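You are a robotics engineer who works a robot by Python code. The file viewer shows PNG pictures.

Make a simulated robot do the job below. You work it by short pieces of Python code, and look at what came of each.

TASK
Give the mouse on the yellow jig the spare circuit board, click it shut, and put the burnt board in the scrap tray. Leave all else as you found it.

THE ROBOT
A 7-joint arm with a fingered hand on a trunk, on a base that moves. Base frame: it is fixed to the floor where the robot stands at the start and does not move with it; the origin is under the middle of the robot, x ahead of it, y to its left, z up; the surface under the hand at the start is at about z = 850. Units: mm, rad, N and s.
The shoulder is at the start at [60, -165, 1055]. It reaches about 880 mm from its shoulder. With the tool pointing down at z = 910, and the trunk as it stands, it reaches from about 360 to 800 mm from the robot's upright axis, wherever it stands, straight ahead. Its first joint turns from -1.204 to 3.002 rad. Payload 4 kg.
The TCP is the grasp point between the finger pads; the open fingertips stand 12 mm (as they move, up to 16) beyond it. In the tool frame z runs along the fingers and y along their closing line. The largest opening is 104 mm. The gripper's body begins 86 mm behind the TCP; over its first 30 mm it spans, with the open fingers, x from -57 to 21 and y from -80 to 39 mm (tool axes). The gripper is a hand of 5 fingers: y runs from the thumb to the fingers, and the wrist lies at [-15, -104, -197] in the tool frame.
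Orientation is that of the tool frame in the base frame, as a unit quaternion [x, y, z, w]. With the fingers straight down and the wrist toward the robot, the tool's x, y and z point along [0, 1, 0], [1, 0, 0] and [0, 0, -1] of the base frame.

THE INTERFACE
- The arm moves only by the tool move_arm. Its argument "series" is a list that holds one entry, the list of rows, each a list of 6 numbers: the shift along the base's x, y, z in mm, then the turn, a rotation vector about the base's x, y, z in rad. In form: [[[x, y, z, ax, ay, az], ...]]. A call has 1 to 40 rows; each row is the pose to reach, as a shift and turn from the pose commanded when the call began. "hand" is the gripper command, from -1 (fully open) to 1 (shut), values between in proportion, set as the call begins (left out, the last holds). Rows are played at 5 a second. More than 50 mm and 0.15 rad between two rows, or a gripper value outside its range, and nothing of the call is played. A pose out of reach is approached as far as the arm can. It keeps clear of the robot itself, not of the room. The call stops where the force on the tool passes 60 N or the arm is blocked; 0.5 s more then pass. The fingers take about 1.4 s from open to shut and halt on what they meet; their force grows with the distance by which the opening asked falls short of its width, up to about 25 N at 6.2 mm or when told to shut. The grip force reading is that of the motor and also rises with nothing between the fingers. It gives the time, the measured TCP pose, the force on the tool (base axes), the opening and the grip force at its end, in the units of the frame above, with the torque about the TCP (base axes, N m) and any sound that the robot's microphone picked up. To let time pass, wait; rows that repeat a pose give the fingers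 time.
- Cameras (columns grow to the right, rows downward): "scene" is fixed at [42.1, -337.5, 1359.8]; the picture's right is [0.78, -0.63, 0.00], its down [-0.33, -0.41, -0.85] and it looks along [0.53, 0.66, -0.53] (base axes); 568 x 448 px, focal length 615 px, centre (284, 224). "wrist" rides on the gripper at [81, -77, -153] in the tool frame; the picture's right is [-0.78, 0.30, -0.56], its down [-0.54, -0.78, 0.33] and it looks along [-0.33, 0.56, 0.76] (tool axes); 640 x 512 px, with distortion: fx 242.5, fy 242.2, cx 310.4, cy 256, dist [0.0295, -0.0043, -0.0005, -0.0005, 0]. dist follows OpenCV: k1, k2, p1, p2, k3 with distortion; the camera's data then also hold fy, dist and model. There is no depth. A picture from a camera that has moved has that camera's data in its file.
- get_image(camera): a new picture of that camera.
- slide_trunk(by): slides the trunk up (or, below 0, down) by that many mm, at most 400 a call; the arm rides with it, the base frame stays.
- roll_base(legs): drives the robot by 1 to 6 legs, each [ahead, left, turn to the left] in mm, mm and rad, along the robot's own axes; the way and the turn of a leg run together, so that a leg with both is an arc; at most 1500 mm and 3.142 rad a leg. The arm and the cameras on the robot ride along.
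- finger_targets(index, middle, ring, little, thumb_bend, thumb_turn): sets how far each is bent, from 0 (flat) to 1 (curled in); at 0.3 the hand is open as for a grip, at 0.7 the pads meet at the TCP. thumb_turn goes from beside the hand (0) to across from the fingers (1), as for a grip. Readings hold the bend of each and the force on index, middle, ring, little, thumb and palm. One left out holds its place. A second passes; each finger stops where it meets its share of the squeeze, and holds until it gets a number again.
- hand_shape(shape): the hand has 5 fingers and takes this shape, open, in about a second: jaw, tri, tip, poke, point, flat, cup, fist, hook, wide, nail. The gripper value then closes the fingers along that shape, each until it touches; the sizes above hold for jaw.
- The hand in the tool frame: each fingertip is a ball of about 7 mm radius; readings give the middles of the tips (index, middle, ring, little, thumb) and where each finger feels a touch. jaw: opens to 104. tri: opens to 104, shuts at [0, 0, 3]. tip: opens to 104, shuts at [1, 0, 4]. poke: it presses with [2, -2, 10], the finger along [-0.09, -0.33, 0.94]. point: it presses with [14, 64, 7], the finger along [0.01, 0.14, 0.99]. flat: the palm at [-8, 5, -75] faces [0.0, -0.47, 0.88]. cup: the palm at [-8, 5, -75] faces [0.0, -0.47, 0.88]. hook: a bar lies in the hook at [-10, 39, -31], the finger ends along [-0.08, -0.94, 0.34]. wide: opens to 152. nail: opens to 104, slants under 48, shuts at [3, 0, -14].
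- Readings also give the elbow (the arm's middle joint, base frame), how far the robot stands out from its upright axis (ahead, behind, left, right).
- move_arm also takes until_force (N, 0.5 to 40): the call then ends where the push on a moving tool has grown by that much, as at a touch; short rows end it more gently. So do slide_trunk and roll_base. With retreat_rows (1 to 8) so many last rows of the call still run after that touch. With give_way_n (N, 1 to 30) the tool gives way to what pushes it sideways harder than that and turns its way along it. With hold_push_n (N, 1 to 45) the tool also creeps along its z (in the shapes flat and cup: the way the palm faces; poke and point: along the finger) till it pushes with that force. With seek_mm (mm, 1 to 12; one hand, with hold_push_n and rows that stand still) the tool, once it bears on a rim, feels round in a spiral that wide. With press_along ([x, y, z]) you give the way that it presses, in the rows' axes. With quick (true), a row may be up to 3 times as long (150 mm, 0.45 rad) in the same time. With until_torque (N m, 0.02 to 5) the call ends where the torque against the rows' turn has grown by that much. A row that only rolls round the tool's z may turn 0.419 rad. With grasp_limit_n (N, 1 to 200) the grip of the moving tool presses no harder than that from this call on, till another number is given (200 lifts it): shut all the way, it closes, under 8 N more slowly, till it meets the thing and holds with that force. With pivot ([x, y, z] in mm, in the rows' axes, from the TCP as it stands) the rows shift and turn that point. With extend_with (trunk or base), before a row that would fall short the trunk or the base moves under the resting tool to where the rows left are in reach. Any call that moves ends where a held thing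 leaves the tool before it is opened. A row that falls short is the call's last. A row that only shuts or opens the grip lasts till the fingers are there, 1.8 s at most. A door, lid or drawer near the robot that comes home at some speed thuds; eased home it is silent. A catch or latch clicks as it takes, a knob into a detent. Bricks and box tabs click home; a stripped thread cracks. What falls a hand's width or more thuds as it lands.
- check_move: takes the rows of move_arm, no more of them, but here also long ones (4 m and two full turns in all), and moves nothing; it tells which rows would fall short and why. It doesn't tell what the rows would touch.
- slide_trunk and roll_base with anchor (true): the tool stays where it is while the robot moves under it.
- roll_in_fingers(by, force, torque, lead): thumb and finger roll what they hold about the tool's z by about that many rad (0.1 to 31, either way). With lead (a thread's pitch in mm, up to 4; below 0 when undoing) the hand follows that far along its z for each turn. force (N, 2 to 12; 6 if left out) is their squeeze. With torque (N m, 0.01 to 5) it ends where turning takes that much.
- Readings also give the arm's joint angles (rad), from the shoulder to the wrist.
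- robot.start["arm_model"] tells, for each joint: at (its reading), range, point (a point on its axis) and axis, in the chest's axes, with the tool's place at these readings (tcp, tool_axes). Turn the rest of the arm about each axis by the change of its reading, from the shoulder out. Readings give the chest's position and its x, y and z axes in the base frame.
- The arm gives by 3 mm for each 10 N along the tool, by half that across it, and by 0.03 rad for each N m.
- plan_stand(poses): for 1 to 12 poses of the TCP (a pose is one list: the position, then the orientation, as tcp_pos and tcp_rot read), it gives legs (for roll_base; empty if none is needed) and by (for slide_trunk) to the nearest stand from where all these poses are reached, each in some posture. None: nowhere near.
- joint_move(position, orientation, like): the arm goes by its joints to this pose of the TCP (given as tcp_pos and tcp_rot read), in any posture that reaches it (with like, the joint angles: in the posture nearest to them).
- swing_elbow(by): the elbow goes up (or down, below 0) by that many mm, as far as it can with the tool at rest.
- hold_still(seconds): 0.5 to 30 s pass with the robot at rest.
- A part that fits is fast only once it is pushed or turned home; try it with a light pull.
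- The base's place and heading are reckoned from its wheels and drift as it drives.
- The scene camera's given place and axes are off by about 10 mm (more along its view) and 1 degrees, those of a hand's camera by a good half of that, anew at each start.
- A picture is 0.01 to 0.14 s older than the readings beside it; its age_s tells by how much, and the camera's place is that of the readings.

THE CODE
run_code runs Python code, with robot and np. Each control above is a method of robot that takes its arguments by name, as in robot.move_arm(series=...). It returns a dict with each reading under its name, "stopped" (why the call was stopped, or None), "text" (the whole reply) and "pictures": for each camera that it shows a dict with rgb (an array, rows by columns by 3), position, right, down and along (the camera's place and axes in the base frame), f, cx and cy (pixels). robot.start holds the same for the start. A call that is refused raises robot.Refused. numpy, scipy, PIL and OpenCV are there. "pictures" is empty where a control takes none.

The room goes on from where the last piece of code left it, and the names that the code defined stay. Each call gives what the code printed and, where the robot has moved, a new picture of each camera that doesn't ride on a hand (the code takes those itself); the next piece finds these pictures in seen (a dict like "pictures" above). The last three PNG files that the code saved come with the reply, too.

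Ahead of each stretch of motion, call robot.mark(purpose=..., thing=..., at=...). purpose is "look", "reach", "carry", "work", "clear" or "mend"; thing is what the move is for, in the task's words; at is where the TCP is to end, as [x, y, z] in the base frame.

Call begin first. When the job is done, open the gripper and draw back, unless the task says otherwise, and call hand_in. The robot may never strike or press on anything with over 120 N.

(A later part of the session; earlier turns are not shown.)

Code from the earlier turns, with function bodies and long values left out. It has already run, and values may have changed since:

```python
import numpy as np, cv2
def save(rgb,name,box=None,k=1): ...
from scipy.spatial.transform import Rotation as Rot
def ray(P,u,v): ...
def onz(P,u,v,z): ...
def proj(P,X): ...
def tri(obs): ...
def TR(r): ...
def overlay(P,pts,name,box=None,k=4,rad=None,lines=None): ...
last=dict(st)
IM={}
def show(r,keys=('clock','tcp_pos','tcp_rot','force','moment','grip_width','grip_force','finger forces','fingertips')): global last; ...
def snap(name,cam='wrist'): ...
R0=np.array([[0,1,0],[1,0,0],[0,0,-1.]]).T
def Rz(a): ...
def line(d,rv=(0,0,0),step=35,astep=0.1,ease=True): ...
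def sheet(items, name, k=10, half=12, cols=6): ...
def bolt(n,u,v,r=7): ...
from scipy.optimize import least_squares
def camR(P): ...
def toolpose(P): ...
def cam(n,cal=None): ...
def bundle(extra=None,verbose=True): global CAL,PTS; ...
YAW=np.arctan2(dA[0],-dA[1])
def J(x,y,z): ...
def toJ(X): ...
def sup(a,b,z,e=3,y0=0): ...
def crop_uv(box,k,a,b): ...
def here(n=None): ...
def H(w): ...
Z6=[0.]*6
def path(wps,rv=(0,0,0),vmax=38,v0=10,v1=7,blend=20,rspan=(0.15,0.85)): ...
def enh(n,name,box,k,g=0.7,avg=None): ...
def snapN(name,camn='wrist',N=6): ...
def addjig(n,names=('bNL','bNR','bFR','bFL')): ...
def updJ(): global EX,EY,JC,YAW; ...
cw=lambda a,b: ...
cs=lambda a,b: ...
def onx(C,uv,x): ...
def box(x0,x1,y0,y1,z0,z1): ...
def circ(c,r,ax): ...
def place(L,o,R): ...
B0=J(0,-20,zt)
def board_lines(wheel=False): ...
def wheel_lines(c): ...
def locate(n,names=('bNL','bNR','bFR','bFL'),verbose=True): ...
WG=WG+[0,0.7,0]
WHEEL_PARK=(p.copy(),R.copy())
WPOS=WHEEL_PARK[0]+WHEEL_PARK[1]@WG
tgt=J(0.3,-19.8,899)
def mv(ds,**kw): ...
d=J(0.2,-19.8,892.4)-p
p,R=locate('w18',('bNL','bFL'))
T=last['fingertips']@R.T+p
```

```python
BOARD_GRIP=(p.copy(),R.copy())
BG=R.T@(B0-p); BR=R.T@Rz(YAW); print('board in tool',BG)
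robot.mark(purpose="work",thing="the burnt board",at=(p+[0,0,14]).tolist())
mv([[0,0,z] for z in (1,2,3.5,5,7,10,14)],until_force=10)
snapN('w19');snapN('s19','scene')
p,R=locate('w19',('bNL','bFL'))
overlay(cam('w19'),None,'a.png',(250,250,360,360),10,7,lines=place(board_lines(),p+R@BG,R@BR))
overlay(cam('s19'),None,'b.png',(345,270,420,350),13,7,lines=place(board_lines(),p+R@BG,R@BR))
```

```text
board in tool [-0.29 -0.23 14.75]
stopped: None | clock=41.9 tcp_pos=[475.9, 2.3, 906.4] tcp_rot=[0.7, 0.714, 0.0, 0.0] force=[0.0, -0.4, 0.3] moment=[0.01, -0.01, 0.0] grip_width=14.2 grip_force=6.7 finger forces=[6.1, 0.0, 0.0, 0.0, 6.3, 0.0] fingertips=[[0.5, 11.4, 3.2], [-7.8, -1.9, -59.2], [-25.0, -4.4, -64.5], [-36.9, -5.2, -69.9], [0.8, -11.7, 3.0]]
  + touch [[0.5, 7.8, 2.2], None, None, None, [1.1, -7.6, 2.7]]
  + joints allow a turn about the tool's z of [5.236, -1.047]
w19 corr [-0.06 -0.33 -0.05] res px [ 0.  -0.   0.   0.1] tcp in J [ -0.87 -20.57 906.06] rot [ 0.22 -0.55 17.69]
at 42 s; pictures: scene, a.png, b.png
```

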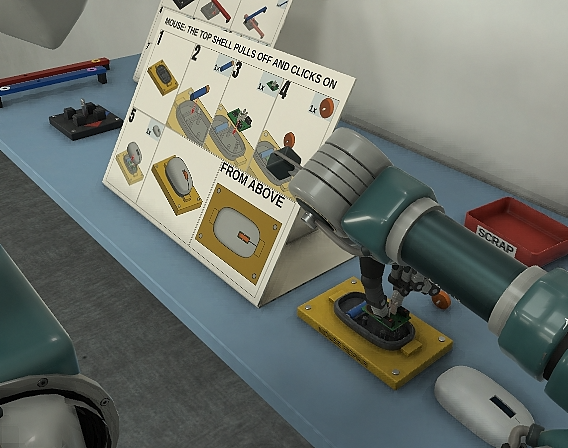

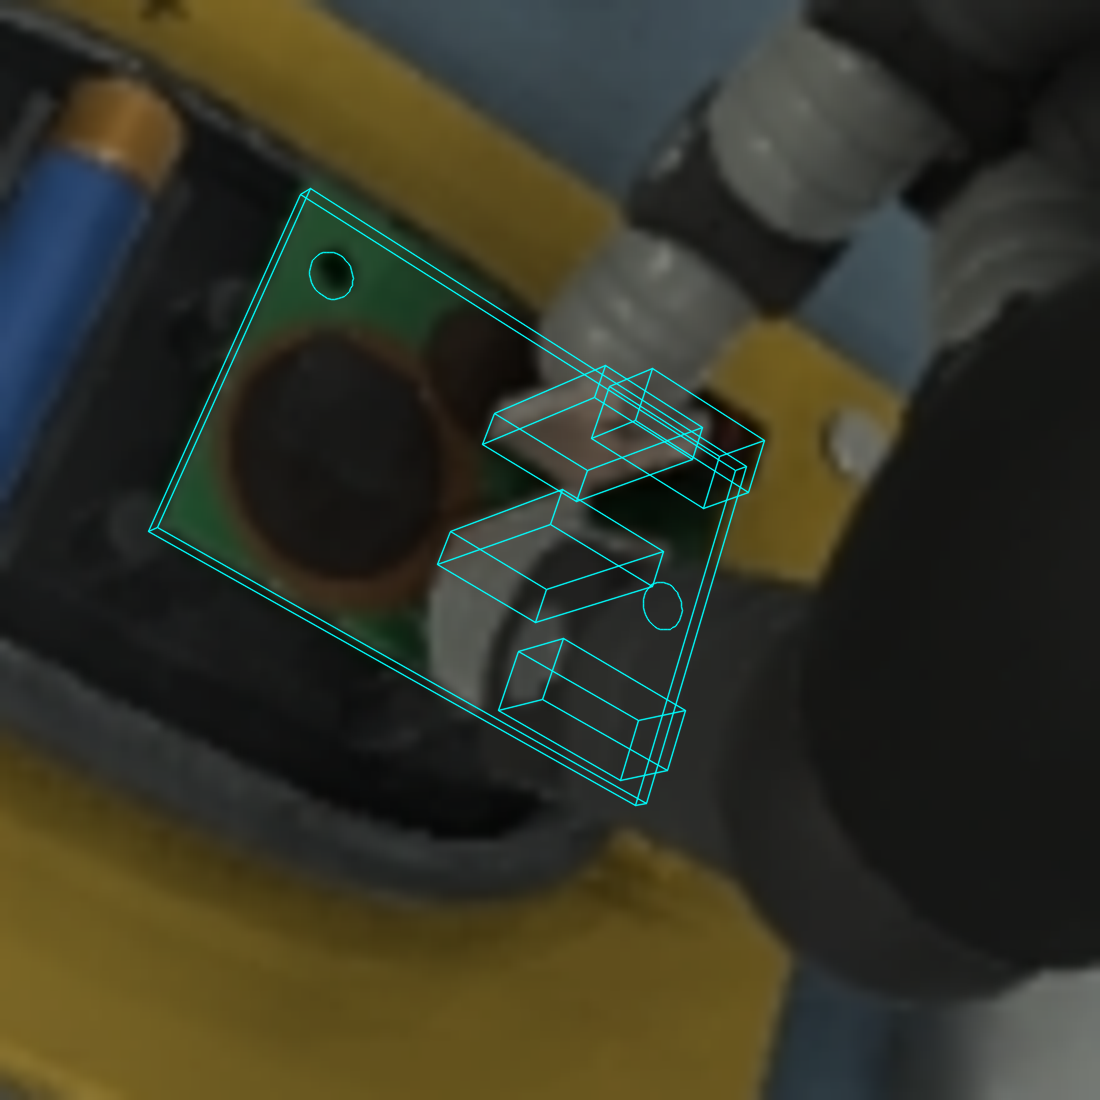

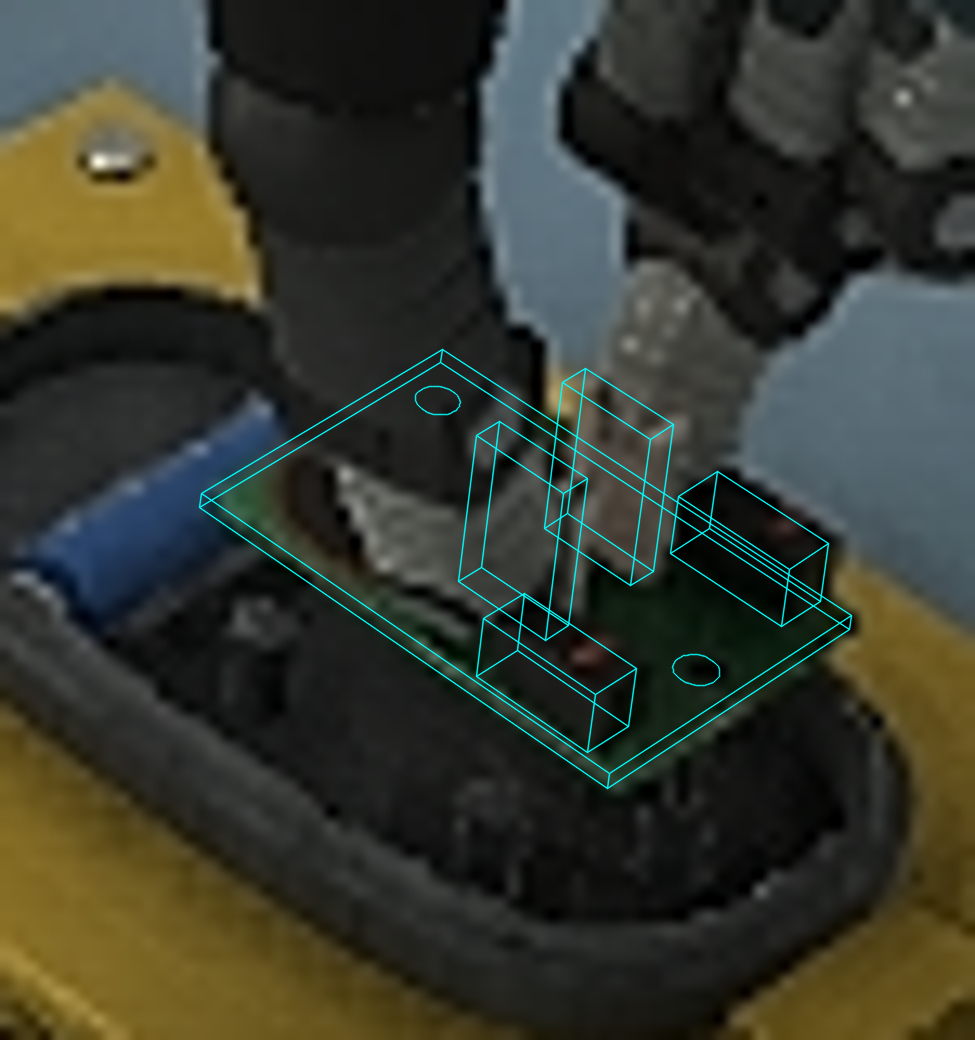

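```python
BP=np.array([665.,-90,866.4])
robot.mark(purpose="carry",thing="the burnt board",at=BP.tolist())
d=BP-p
show(robot.move_arm(series=[path([[0,0,22],[d[0],d[1],18],[d[0],d[1],d[2]+5]],blend=35,vmax=36)]))
p,R=here(); print(p)
snapN('w20')
dz=p[2]-866.4
mv([[0,0,-z] for z in (dz*.45,dz*.75,dz*.95,dz+.5,dz+1.2,dz+2)],until_force=1.8)
snapN('w21');snapN('s21','scene')
p,R=here(); print(p)
save(IM['w21']['rgb'],'a.png',None,2)
enh('s21','b.png',(330,280,430,360),12,g=0.55)
```

```text
stopped: None | clock=44.4 tcp_pos=[665.0, -88.6, 870.4] tcp_rot=[0.7, 0.714, 0.0, 0.0] force=[-0.4, 0.8, -0.6] moment=[0.01, 0.0, 0.02] grip_width=12.0 grip_force=7.5 finger forces=[5.2, 0.0, 0.0, 0.0, 5.4, 0.1] fingertips=[[1.5, 12.4, 4.1], [-7.8, -1.9, -59.2], [-25.0, -4.4, -64.5], [-36.9, -5.2, -69.9], [2.0, -13.0, 3.5]]
  + touch [[1.1, 7.9, 3.0], None, None, None, [1.5, -6.9, 2.7]]
  + joints allow a turn about the tool's z of [1.92, -0.524]
[665.02 -89.21 870.2 ]
stopped: None | clock=45.8 tcp_pos=[665.5, -89.2, 865.9] tcp_rot=[0.7, 0.714, 0.0, 0.001] force=[-0.2, 0.0, 0.4] moment=[0.01, 0.01, -0.01] grip_width=11.3 grip_force=6.8 finger forces=[5.6, 0.0, 0.0, 0.1, 6.0, 0.1] fingertips=[[1.1, 11.3, 4.0], [-7.8, -1.9, -59.2], [-25.0, -4.4, -64.5], [-36.9, -5.2, -69.9], [1.4, -12.6, 3.3]]
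  + touch [[0.5, 7.0, 3.8], None, None, None, [0.6, -7.9, 5.4]]
  + joints allow a turn about the tool's z of [1.92, -0.524]
[664.92 -89.92 866.14]
at 46 s; pictures: scene, a.png, b.png
```

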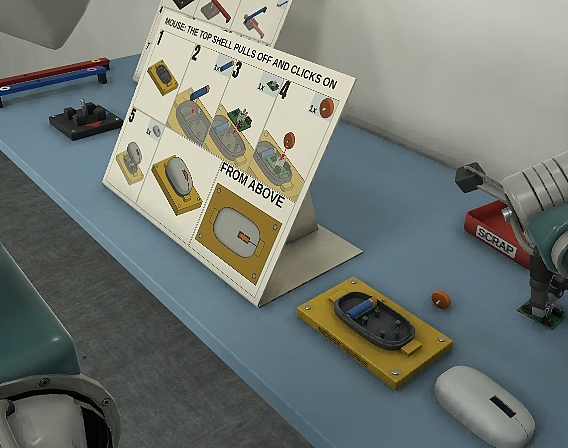

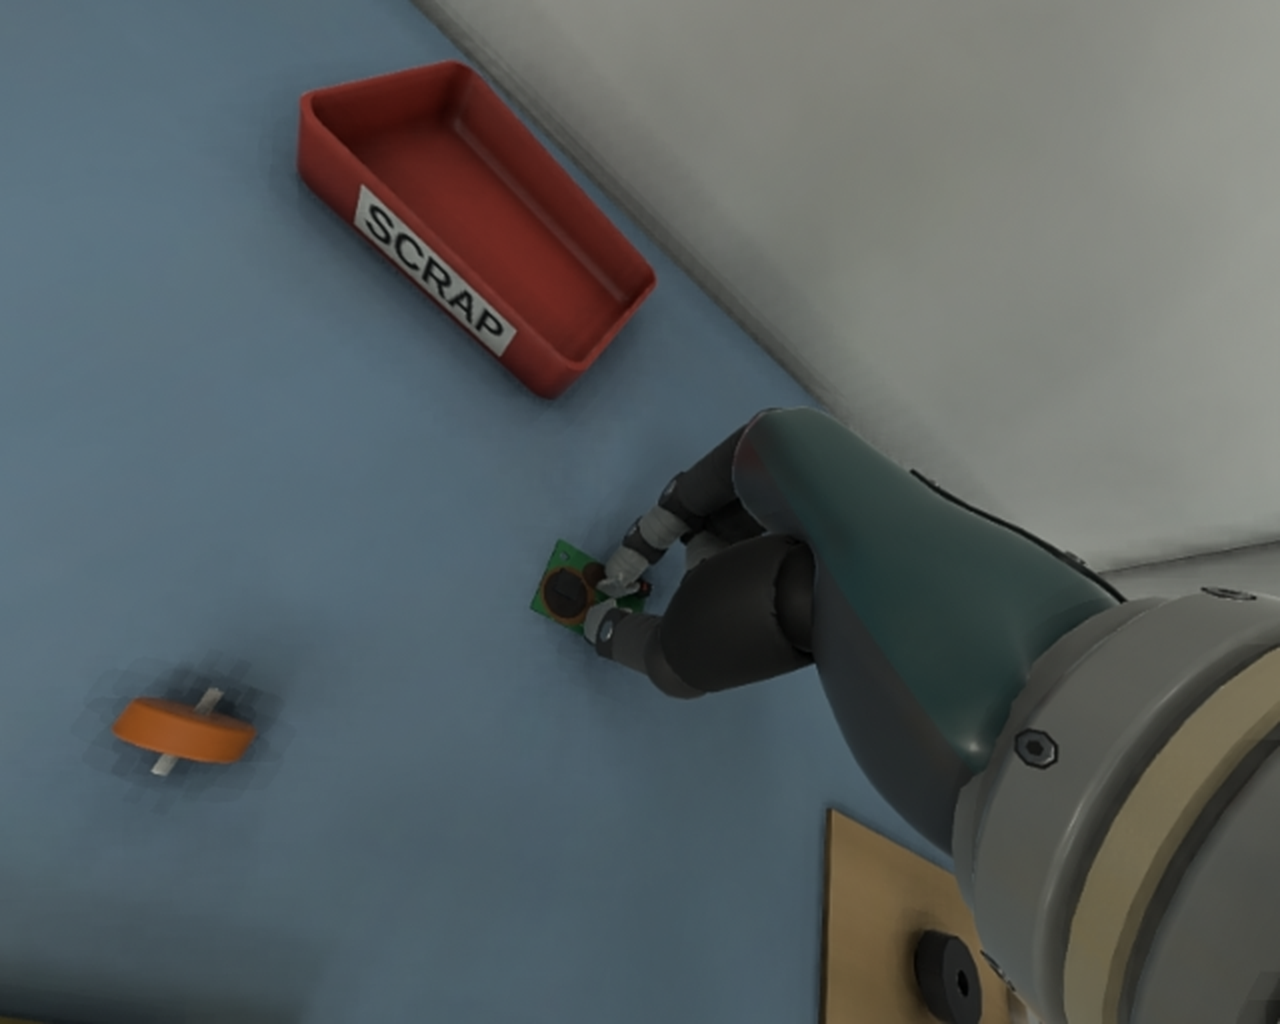

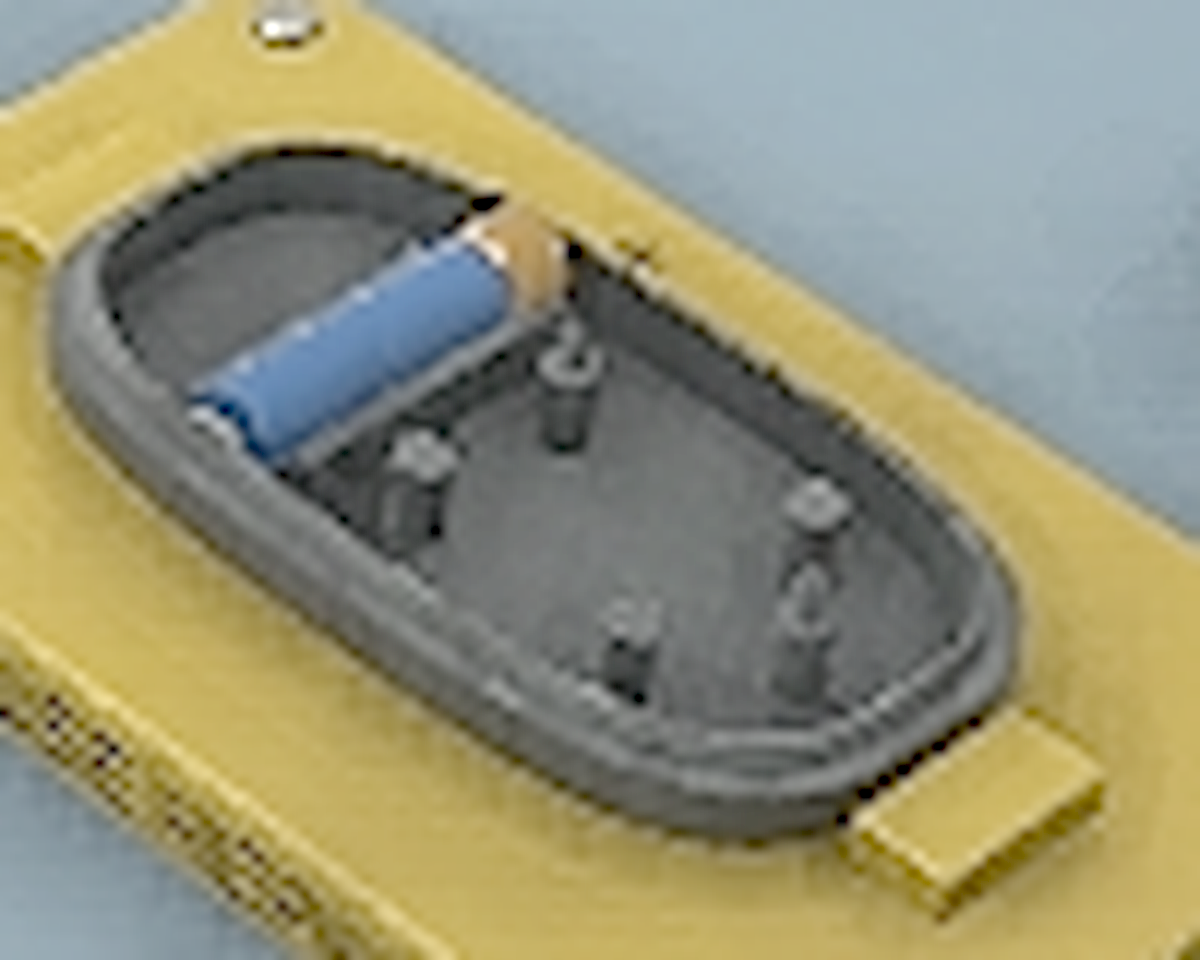

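```python
BOARD_PARK=(p.copy(),R.copy())
c7=lambda a,b:crop_uv((380,135),13,a,b); c0=lambda a,b:crop_uv((320,230),12,a,b)
def fitpose(obs,o0,yaw0,tilt=0.002,zprior=None,verbose=True):
    # obs: (img, model point, uv)
    Cs={n:cam(n) for n,_,_ in obs}
    def res(x):
        Rm=Rot.from_rotvec([x[4],x[5],0]).as_matrix()@Rz(x[3])
        r=[(proj(Cs[n],x[:3]+Rm@np.array(m,float))[0]-uv)/.4 for n,m,uv in obs]
        r.append(x[4:]/tilt)
        if zprior: r.append([(x[2]-zprior[0])/zprior[1]])
        return np.concatenate(r)
    s=least_squares(res,np.r_[o0,yaw0,0,0],x_scale=[1,1,1,.02,.02,.02],loss='soft_l1')
    x=s.x; sd=np.sqrt(np.diag(np.linalg.inv(s.jac.T@s.jac)))
    if verbose: print('pose',x[:3],'yaw,tx,ty mrad',x[3:]*1000,'sd',sd[:3],sd[3:]*1000,'res',np.round(s.fun[:2*len(obs)]*.4,1))
    return x[:3],Rot.from_rotvec([x[4],x[5],0]).as_matrix()@Rz(x[3])
RN,RF,FN,FF=(-15.8,27.7,0),(15.8,27.7,0),(-15.8,-20,0),(15.8,-20,0)
SO,SR=fitpose([('w7',RN,c7(342,418)),('w7',RF,c7(365,270)),('w7',FN,c7(590,672)),('w7',(5.6,4.2,16.5),c7(603,352)),('w7',(5.6,-4.2,16.5),c7(645,405)),('w7',(-5.6,-4.2,16.5),c7(640,460)),
  ('w0t',RN,c0(350,465)),('w0t',RF,c0(388,343)),('w0',RN,c0(350,465))],[775,-245,862],0)
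overlay(cam('w7'),None,'a.png',(380,135,440,215),13,lines=place(board_lines(),SO,SR))
overlay(cam('w0'),None,'b.png',(335,245,385,295),16,lines=place(board_lines(),SO,SR))
print(robot.check_move(series=[[list(map(float,SO+[0,0,15]-p))+[0,0,0]]])['text'])
```

```text
pose [ 776.17 -239.28  860.95] yaw,tx,ty mrad [ 4.57 -0.1  -0.09] sd [1.49 0.75 0.67] [20.09  1.99  2.  ] res [ 0.  -0.4 -0.  -0.   0.   0.1 -0.1  0.5 -0.   0.   0.1 -0.1  0.2  0.
 -0.3 -0.4  0.1  0.3]
every row is in reach
fingertips at the last pose, as now bent (base frame): [[789.0, -239.0, 872.0], [776.0, -248.0, 935.0], [774.0, -265.0, 941.0], [773.0, -277.0, 946.0], [764.0, -239.0, 873.0]]
at 46 s; pictures: scene, a.png, b.png
```

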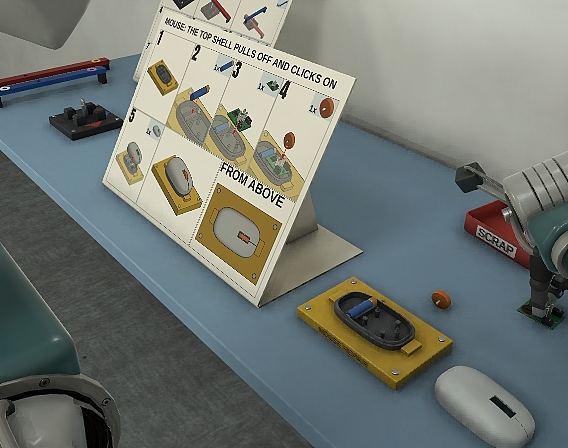

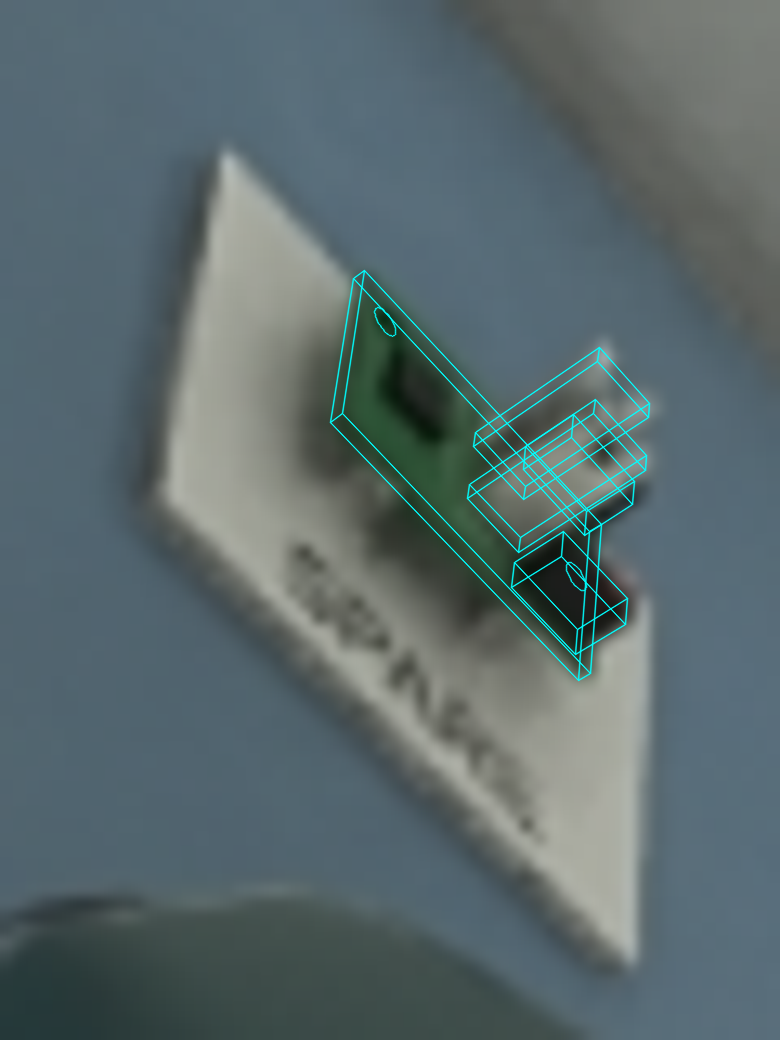

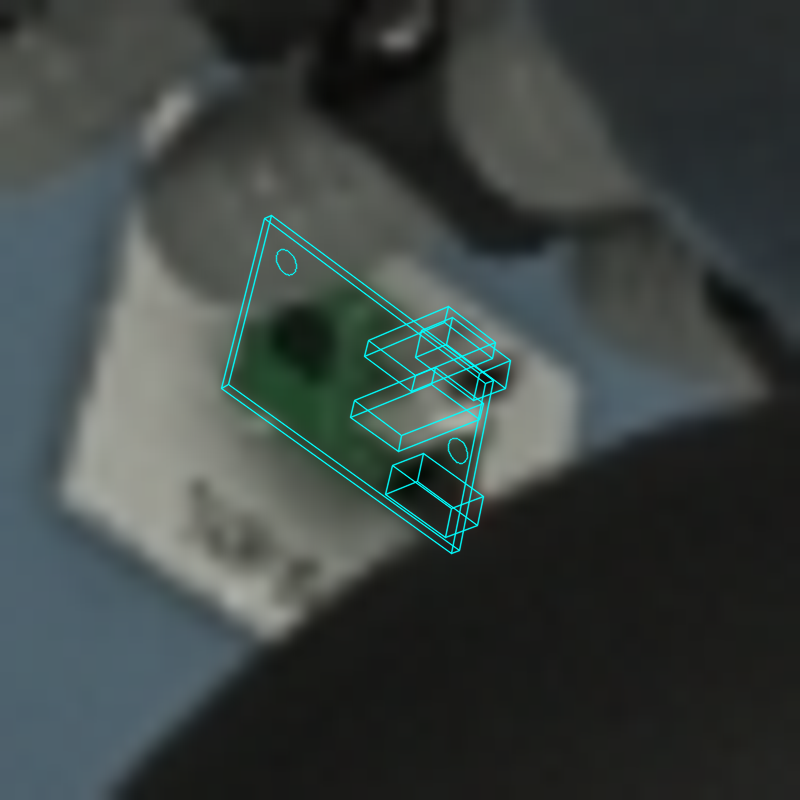

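```python
print(last['elbow'])
robot.mark(purpose="clear",thing="the burnt board",at=(p+[0,0,35]).tolist())
mv([Z6,[0,0,1]],hand=H(30))
tgt=SO+[0,0,42]
robot.mark(purpose="reach",thing="the spare board",at=(SO+[0,0,15]).tolist())
d=tgt-p-[0,0,1]
show(robot.move_arm(series=[path([[0,0,d[2]+4],d],rv=(0,0,-0.012),blend=30,vmax=36)]))
print(last['elbow'])
snapN('w22');snapN('s22','scene')
p,R=here(); print(p,Rot.from_matrix(R@R0.T).as_rotvec()*1000)
save(IM['w22']['rgb'],'a.png',None,2)
overlay(cam('w22'),None,'b.png',(240,255,340,345),11,lines=place(board_lines(),SO,SR))
enh('w22','c.png',(240,255,340,345),11)
```

```text
[351.8, -346.5, 1039.0]
stopped: None | clock=47.7 tcp_pos=[665.7, -91.6, 867.8] tcp_rot=[0.7, 0.714, 0.0, 0.001] force=[-0.7, 0.0, 0.3] moment=[-0.02, 0.01, 0.0] grip_width=30.1 grip_force=0.0 finger forces=[0.0, 0.0, 0.0, 0.0, 0.0, 0.0] fingertips=[[-0.6, 21.6, 3.7], [-8.8, -2.4, -48.1], [-24.5, -7.1, -54.4], [-35.9, -8.1, -61.4], [0.5, -22.9, 2.7]]
  + joints allow a turn about the tool's z of [1.92, -0.524]
stopped: None | clock=50.1 tcp_pos=[777.9, -241.3, 901.8] tcp_rot=[0.703, 0.711, 0.0, 0.0] force=[-0.1, 0.8, -0.4] moment=[-0.01, 0.02, 0.01] grip_width=30.3 grip_force=0.1 finger forces=[0.1, 0.0, 0.1, 0.1, 0.1, 0.0] fingertips=[[-0.6, 21.6, 3.7], [-8.7, -2.8, -47.2], [-24.5, -7.1, -54.4], [-35.9, -8.1, -61.4], [0.5, -22.9, 2.7]]
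  + joints allow a turn about the tool's z of [1.047, 0.0]
[357.8, -324.3, 1054.8]
[ 777.68 -241.27  901.74] [1.86 2.23 8.74]
at 50 s; pictures: scene, a.png, b.png, c.png
```

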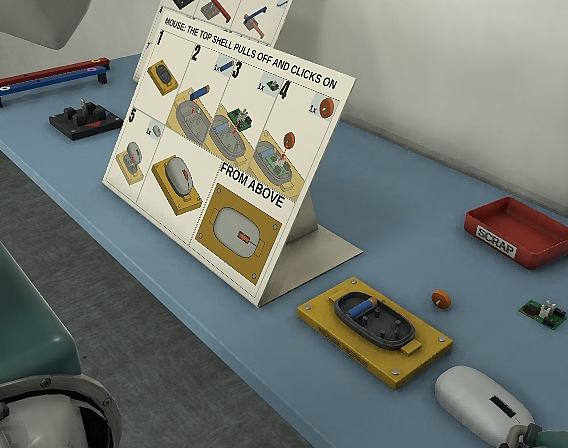

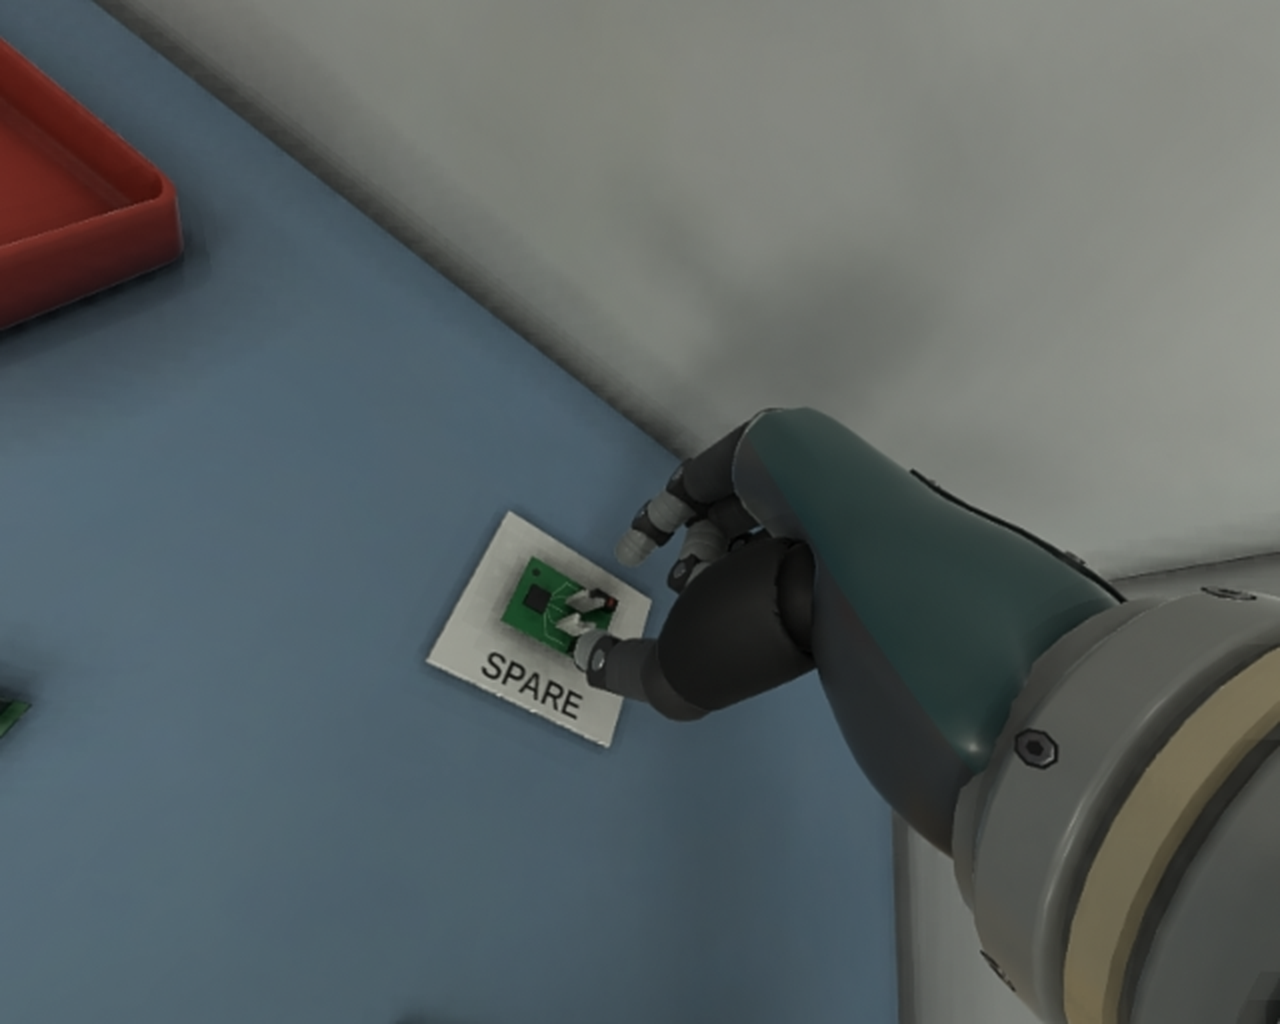

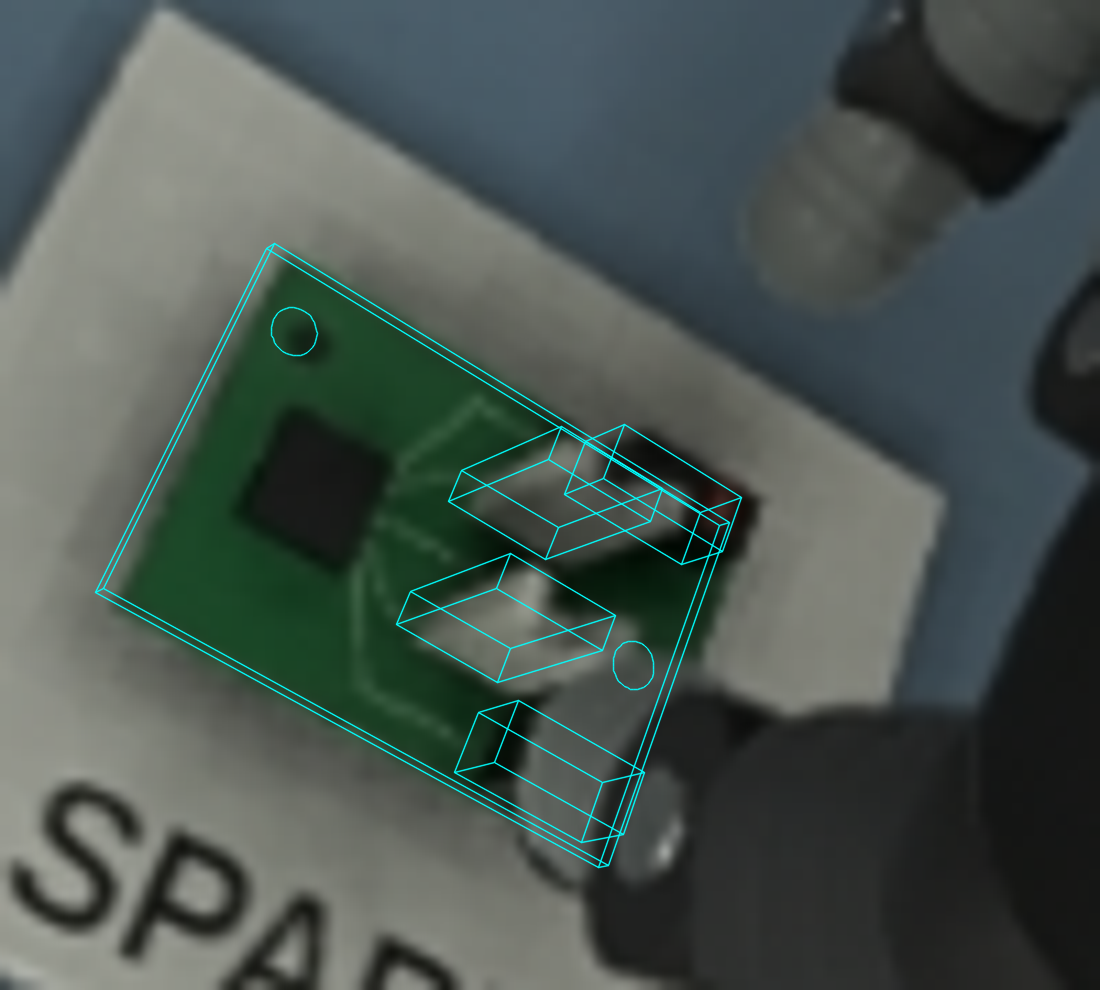

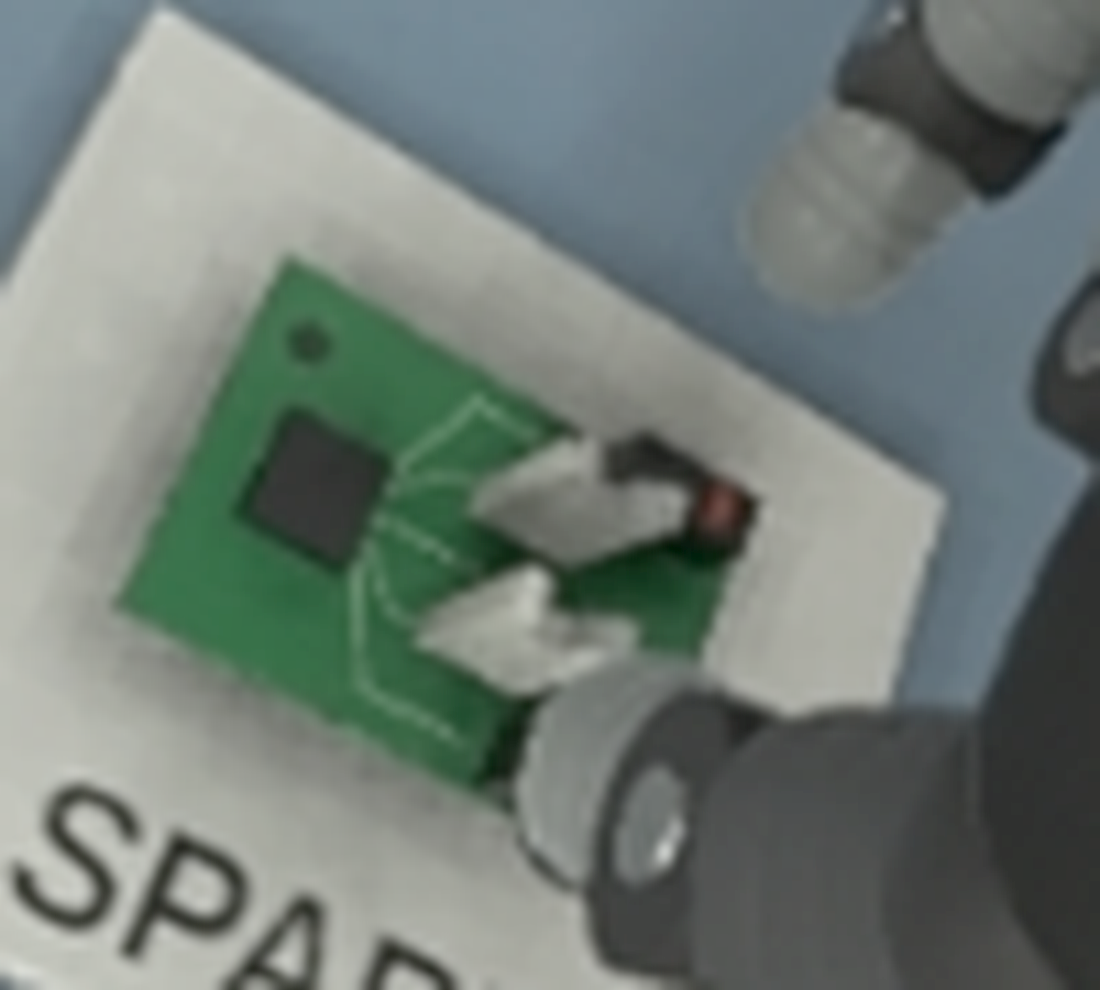

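```python
c22=lambda a,b:crop_uv((240,255),11,a,b)
for a,b in zip([(228,146),(163,490),(637,968),(653,597)],[(510,510),(426,661),(609,747),(652,600)]):
    print(tri([(cam('w7'),*c7(*a)),(cam('w22'),b[0]/2-.5,b[1]/2-.5)]))
ob22=[('w22',(-15.8,27.7,-.8),c22(113,605)),('w22',(15.8,27.7,-.5),c22(289,254)),('w22',(10,23,0),c22(310,342)),('w22',(15.2,-17,6.5),c22(760,500)),('w22',(15.2,-4.4,6.5),c22(643,433)),
      ('w22',(-7.1,-5,0),c22(518,696)),('w22',(-7.1,5,0),c22(415,637)),('w22',(4.1,-5,0),c22(565,570)),('w22',(4.1,5,0),c22(468,511)),('w22',(-4.1,5,16.5),c22(530,563)),('w22',(-4.1,-5,16.5),c22(638,628))]
ob7=[('w7',RN,c7(342,418)),('w7',RF,c7(365,270)),('w7',FN,c7(590,672)),('w7',(5.6,4.2,16.5),c7(603,352)),('w7',(5.6,-4.2,16.5),c7(645,405)),('w7',(-5.6,-4.2,16.5),c7(640,460))]
fitpose(ob22,SO,0)
fitpose(ob22+ob7,SO,0)
SO,SR=fitpose(ob22,SO,0,zprior=(861.3,.3))
overlay(cam('w22'),None,'b.png',(240,255,340,345),11,lines=place(board_lines(),SO,SR))
```

```text
(array([ 810.9 , -195.1 ,  851.51]), [0.7, 0.7])
(array([ 735.08, -195.92,  851.83]), [0.4, 0.4])
(array([ 736.63, -285.89,  851.29]), [0.5, 0.5])
(array([ 811.33, -284.02,  852.23]), [0.9, 0.9])
pose [ 775.12 -240.15  863.55] yaw,tx,ty mrad [11.94 -0.09 -0.  ] sd [0.56 0.51 1.25] [7.03 1.99 1.98] res [ 0.2  0.  -0.2 -0.1 -0.  -0.1  0.1  0.4  0.1 -0.1 -0.1 -0.2 -0.  -0.
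 -0.  -0.1 -0.2  0.1  0.1  0.2 -0.1 -0.1]
pose [ 776.06 -240.81  861.47] yaw,tx,ty mrad [11.92 -0.35 -0.12] sd [0.32 0.26 0.62] [7.31 2.03 1.99] res [ 0.5 -0.2 -0.1  0.1  0.  -0.  -0.3  0.3 -0.2 -0.1 -0.2 -0.5 -0.1 -0.2
 -0.2 -0.2 -0.3 -0.  -0.1  0.  -0.4 -0.4  1.   0.3  0.8  0.5  0.9  0.5
  0.8  1.   0.9  0.5  1.   0.4]
pose [ 776.06 -241.01  861.41] yaw,tx,ty mrad [12.95 -0.1  -0.13] sd [0.2  0.18 0.32] [7.14 1.99 1.99] res [ 0.6 -0.  -0.   0.2  0.1  0.1 -0.1  0.4 -0.1  0.  -0.1 -0.4  0.1 -0.1
 -0.1 -0.1 -0.2  0.1  0.1  0.2 -0.2 -0.2]
at 50 s; pictures: b.png
```

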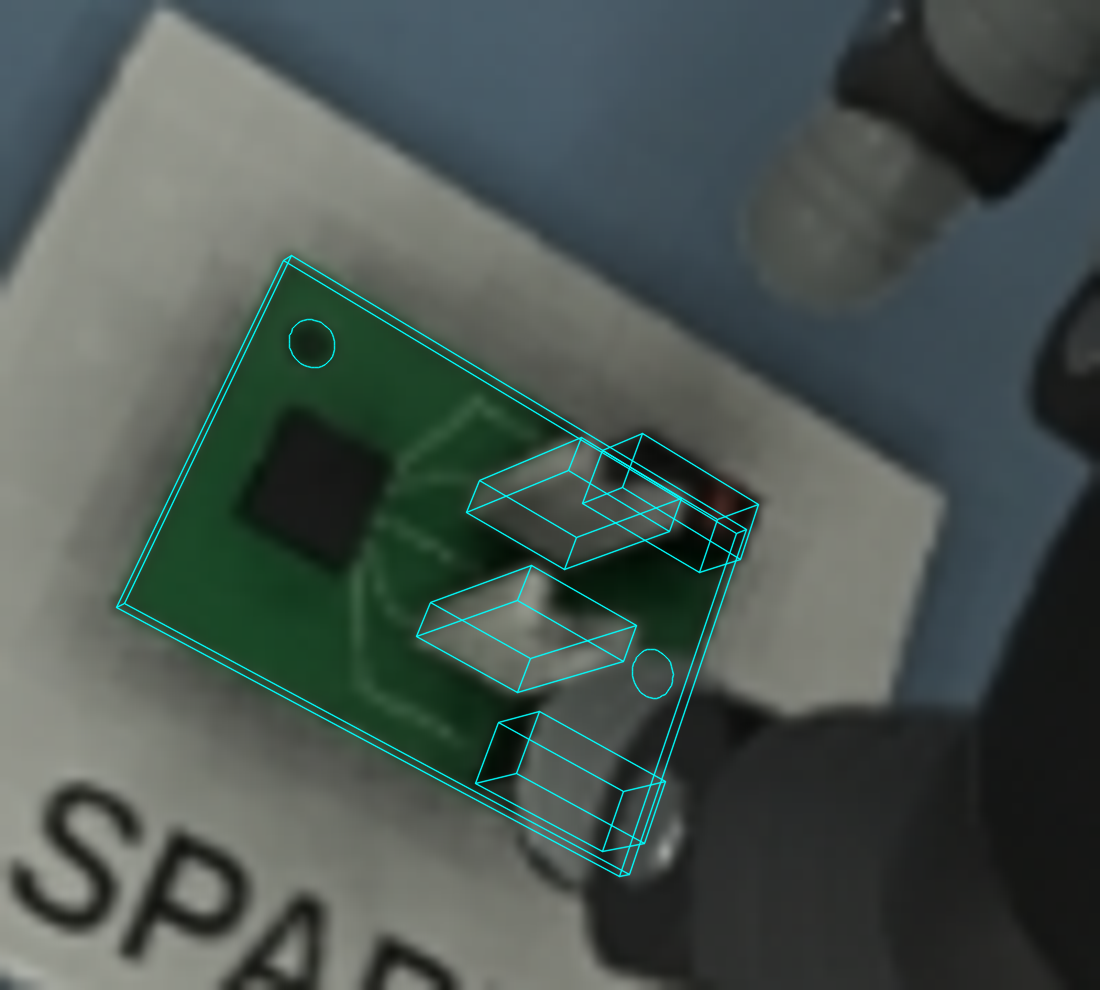

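```python
SO=np.array([775.8,-240.8,862.0])
tgt=SO+[0.2,0.3,14.9]
d=tgt-p
show(robot.move_arm(series=[line(d+[0,0,1.0],(0,0,0.003),step=9)]))
snapN('w23')
p,R=here(); print(p,Rot.from_matrix(R@R0.T).as_rotvec()*1000)
T=last['fingertips']@R.T+p
overlay(cam('w23'),T[[0,4]],'a.png',(250,250,360,360),10,7,lines=place(board_lines(),SO,SR))
enh('w23','c.png',(250,250,360,360),10)
```

```text
stopped: None | clock=51.4 tcp_pos=[775.4, -240.9, 878.6] tcp_rot=[0.703, 0.711, 0.0, 0.0] force=[0.8, 0.1, -0.3] moment=[0.01, -0.04, 0.0] grip_width=30.3 grip_force=0.0 finger forces=[0.1, 0.0, 0.0, 0.0, 0.0, 0.0] fingertips=[[-0.6, 21.6, 3.7], [-8.7, -2.8, -47.2], [-24.5, -7.1, -54.4], [-35.9, -8.1, -61.4], [0.5, -22.9, 2.7]]
  + joints allow a turn about the tool's z of [1.047, 0.0]
[ 775.7  -240.61  878.7 ] [0.9  0.48 8.35]
at 51 s; pictures: scene, a.png, c.png
```

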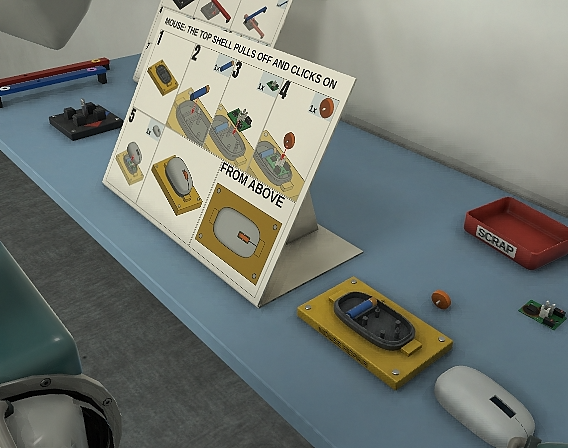

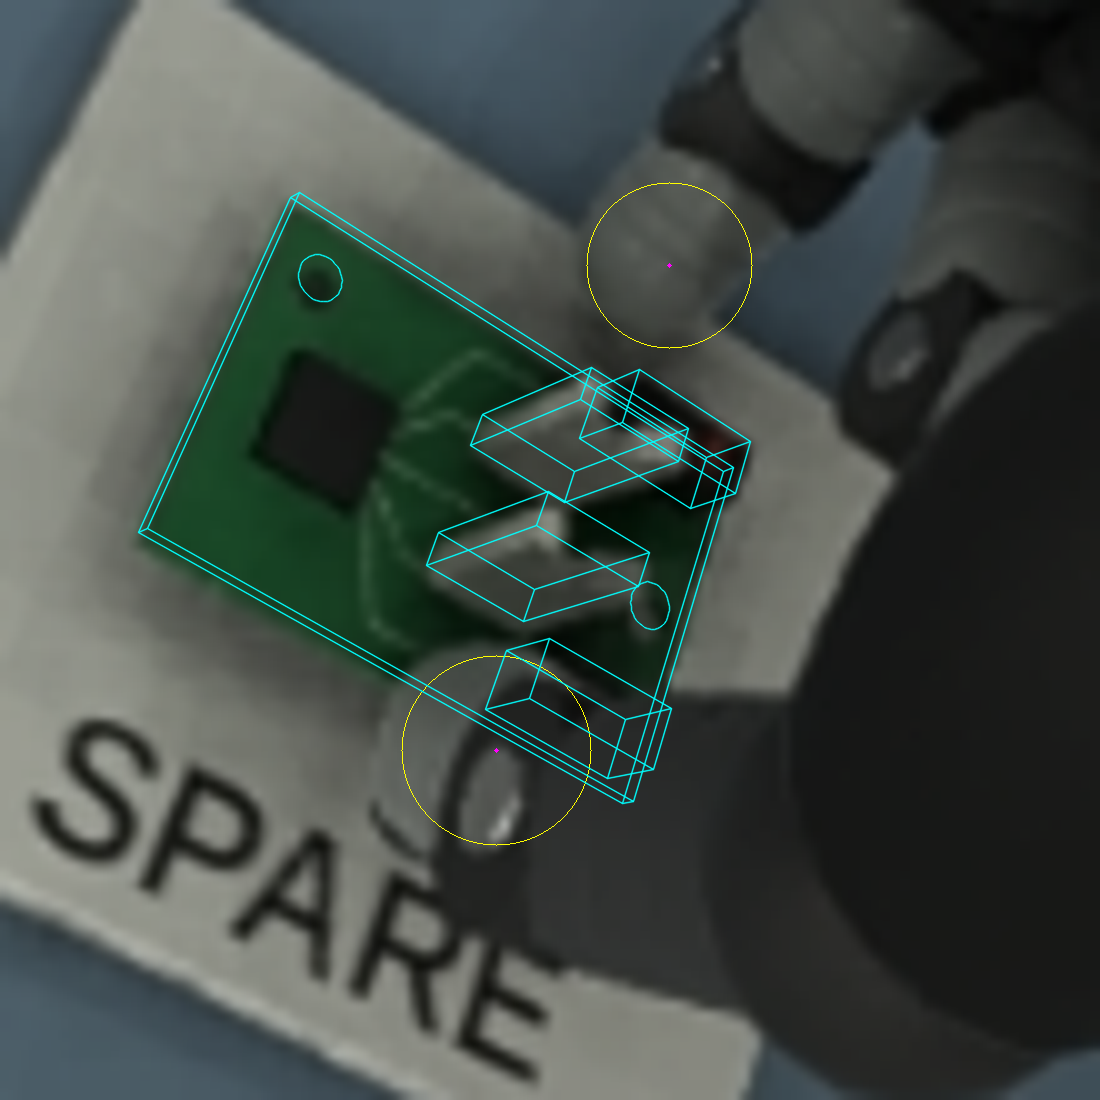

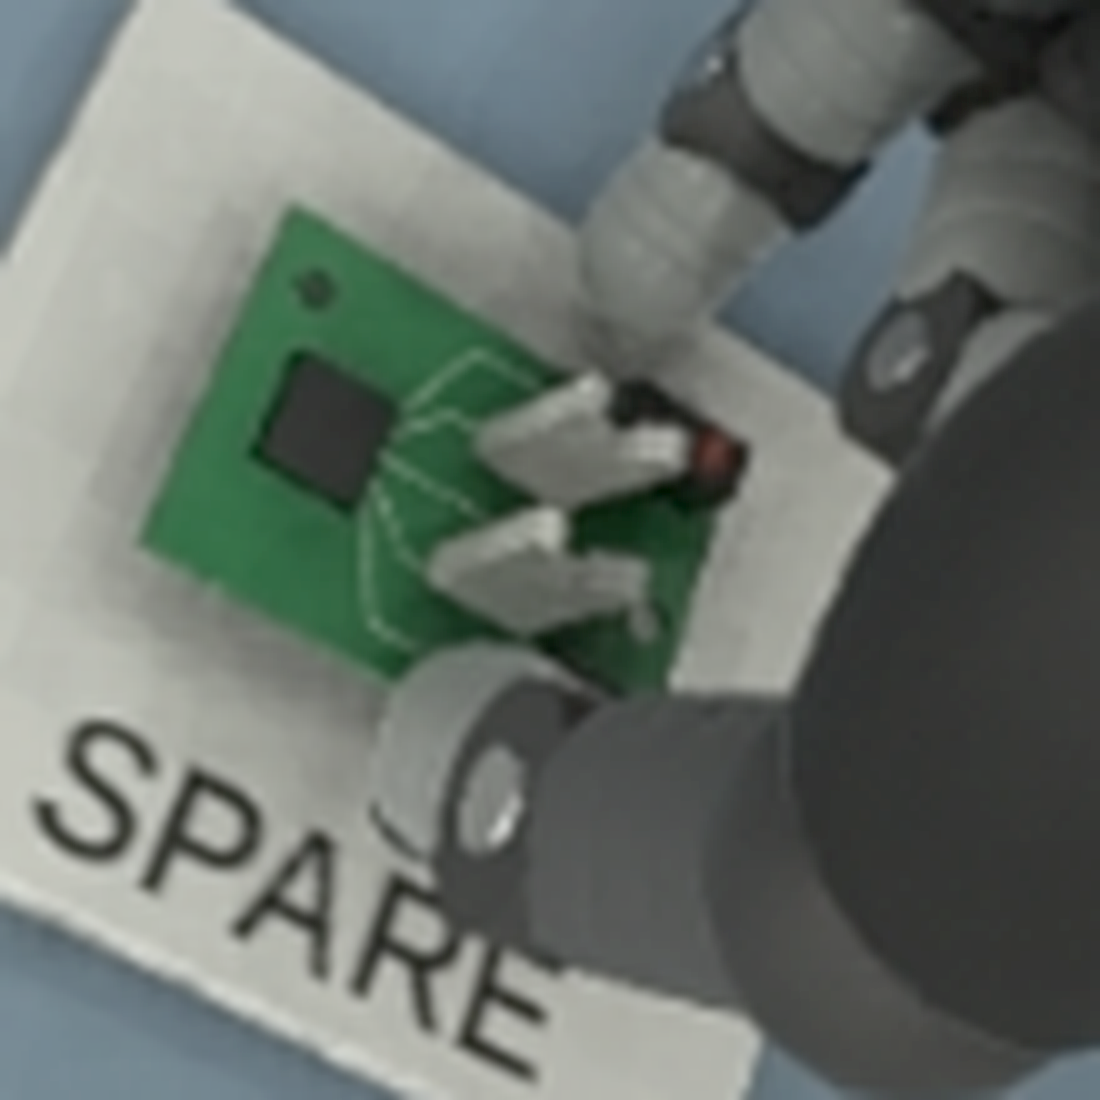

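```python
c23=lambda a,b:crop_uv((250,250),10,a,b)
ob23=[('w23',(-15.8,27.7,-.8),c23(137,543)),('w23',(15.8,27.7,-.5),c23(295,201)),('w23',(10,23,0),c23(316,289)),('w23',(15.2,-17,6.5),c23(750,450)),('w23',(15.2,-4.4,6.5),c23(636,380)),
      ('w23',(-7.1,-5,0),c23(524,634)),('w23',(-7.1,5,0),c23(426,575)),('w23',(4.1,-5,0),c23(566,511)),('w23',(4.1,5,0),c23(470,452)),('w23',(-4.1,5,16.5),c23(548,503)),('w23',(-4.1,-5,16.5),c23(650,562))]
fitpose(ob23,SO,0)
SO,SR=fitpose(ob23,SO,0,zprior=(862,.4))
d=SO+[0.1,0.2,14.9]-p; print(d)
mv([d])
mv([Z6,Z6,Z6],hand=1,grasp_limit_n=20)
snapN('w24')
p,R=here(); print(p,Rot.from_matrix(R@R0.T).as_rotvec()*1000)
overlay(cam('w24'),None,'a.png',(250,250,360,360),10,7,lines=place(board_lines(),p+R@BG,R@BR))
enh('w24','c.png',(250,250,360,360),10)
```

```text
pose [ 774.55 -240.68  862.87] yaw,tx,ty mrad [16.41 -0.04  0.02] sd [0.55 0.5  1.07] [6.32 1.98 1.98] res [ 0.2 -0.  -0.2  0.1  0.2 -0.2  0.1 -0.1  0.3 -0.2 -0.1 -0.1 -0.1  0.1
 -0.2  0.1 -0.1  0.3  0.  -0.1 -0.   0.1]
pose [ 774.93 -241.03  862.1 ] yaw,tx,ty mrad [16.73 -0.05 -0.03] sd [0.23 0.22 0.39] [6.32 1.98 1.98] res [ 0.4 -0.  -0.1  0.2  0.2 -0.1  0.  -0.1  0.3 -0.2 -0.2 -0.2 -0.1  0.1
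 -0.3  0.1 -0.1  0.3 -0.  -0.1 -0.1  0.1]
[-0.67 -0.22 -1.69]
stopped: None | clock=52.0 tcp_pos=[775.6, -239.8, 876.0] tcp_rot=[0.704, 0.71, 0.0, 0.0] force=[-1.1, 0.0, 0.3] moment=[-0.01, 0.0, -0.03] grip_width=30.3 grip_force=0.0 finger forces=[0.0, 0.0, 0.1, 0.0, 0.1, 0.0] fingertips=[[-0.6, 21.6, 3.7], [-8.7, -2.8, -47.2], [-24.5, -7.1, -54.4], [-35.9, -8.1, -61.4], [0.5, -22.9, 2.7]]
  + joints allow a turn about the tool's z of [1.047, 0.0]
stopped: None | clock=53.3 tcp_pos=[775.7, -239.6, 875.9] tcp_rot=[0.704, 0.71, 0.0, 0.0] force=[-0.1, 0.0, -0.8] moment=[0.0, 0.0, -0.04] grip_width=11.8 grip_force=19.9 finger forces=[16.6, 0.0, 0.1, 0.0, 16.6, 0.0] fingertips=[[2.3, 11.5, 3.5], [-9.3, -2.6, -49.1], [-25.2, -6.4, -58.2], [-35.9, -7.1, -65.2], [-0.6, -11.4, 3.2]]
  + mean force [0.16, 0.03, 0.0]
  + touch [[0.9, 8.7, 3.4], None, None, None, [0.6, -5.1, 2.9]]
  + joints allow a turn about the tool's z of [1.047, 0.0]
[ 775.51 -239.6   876.54] [ 1.7  -0.22 11.  ]
at 53 s; pictures: scene, a.png, c.png
```

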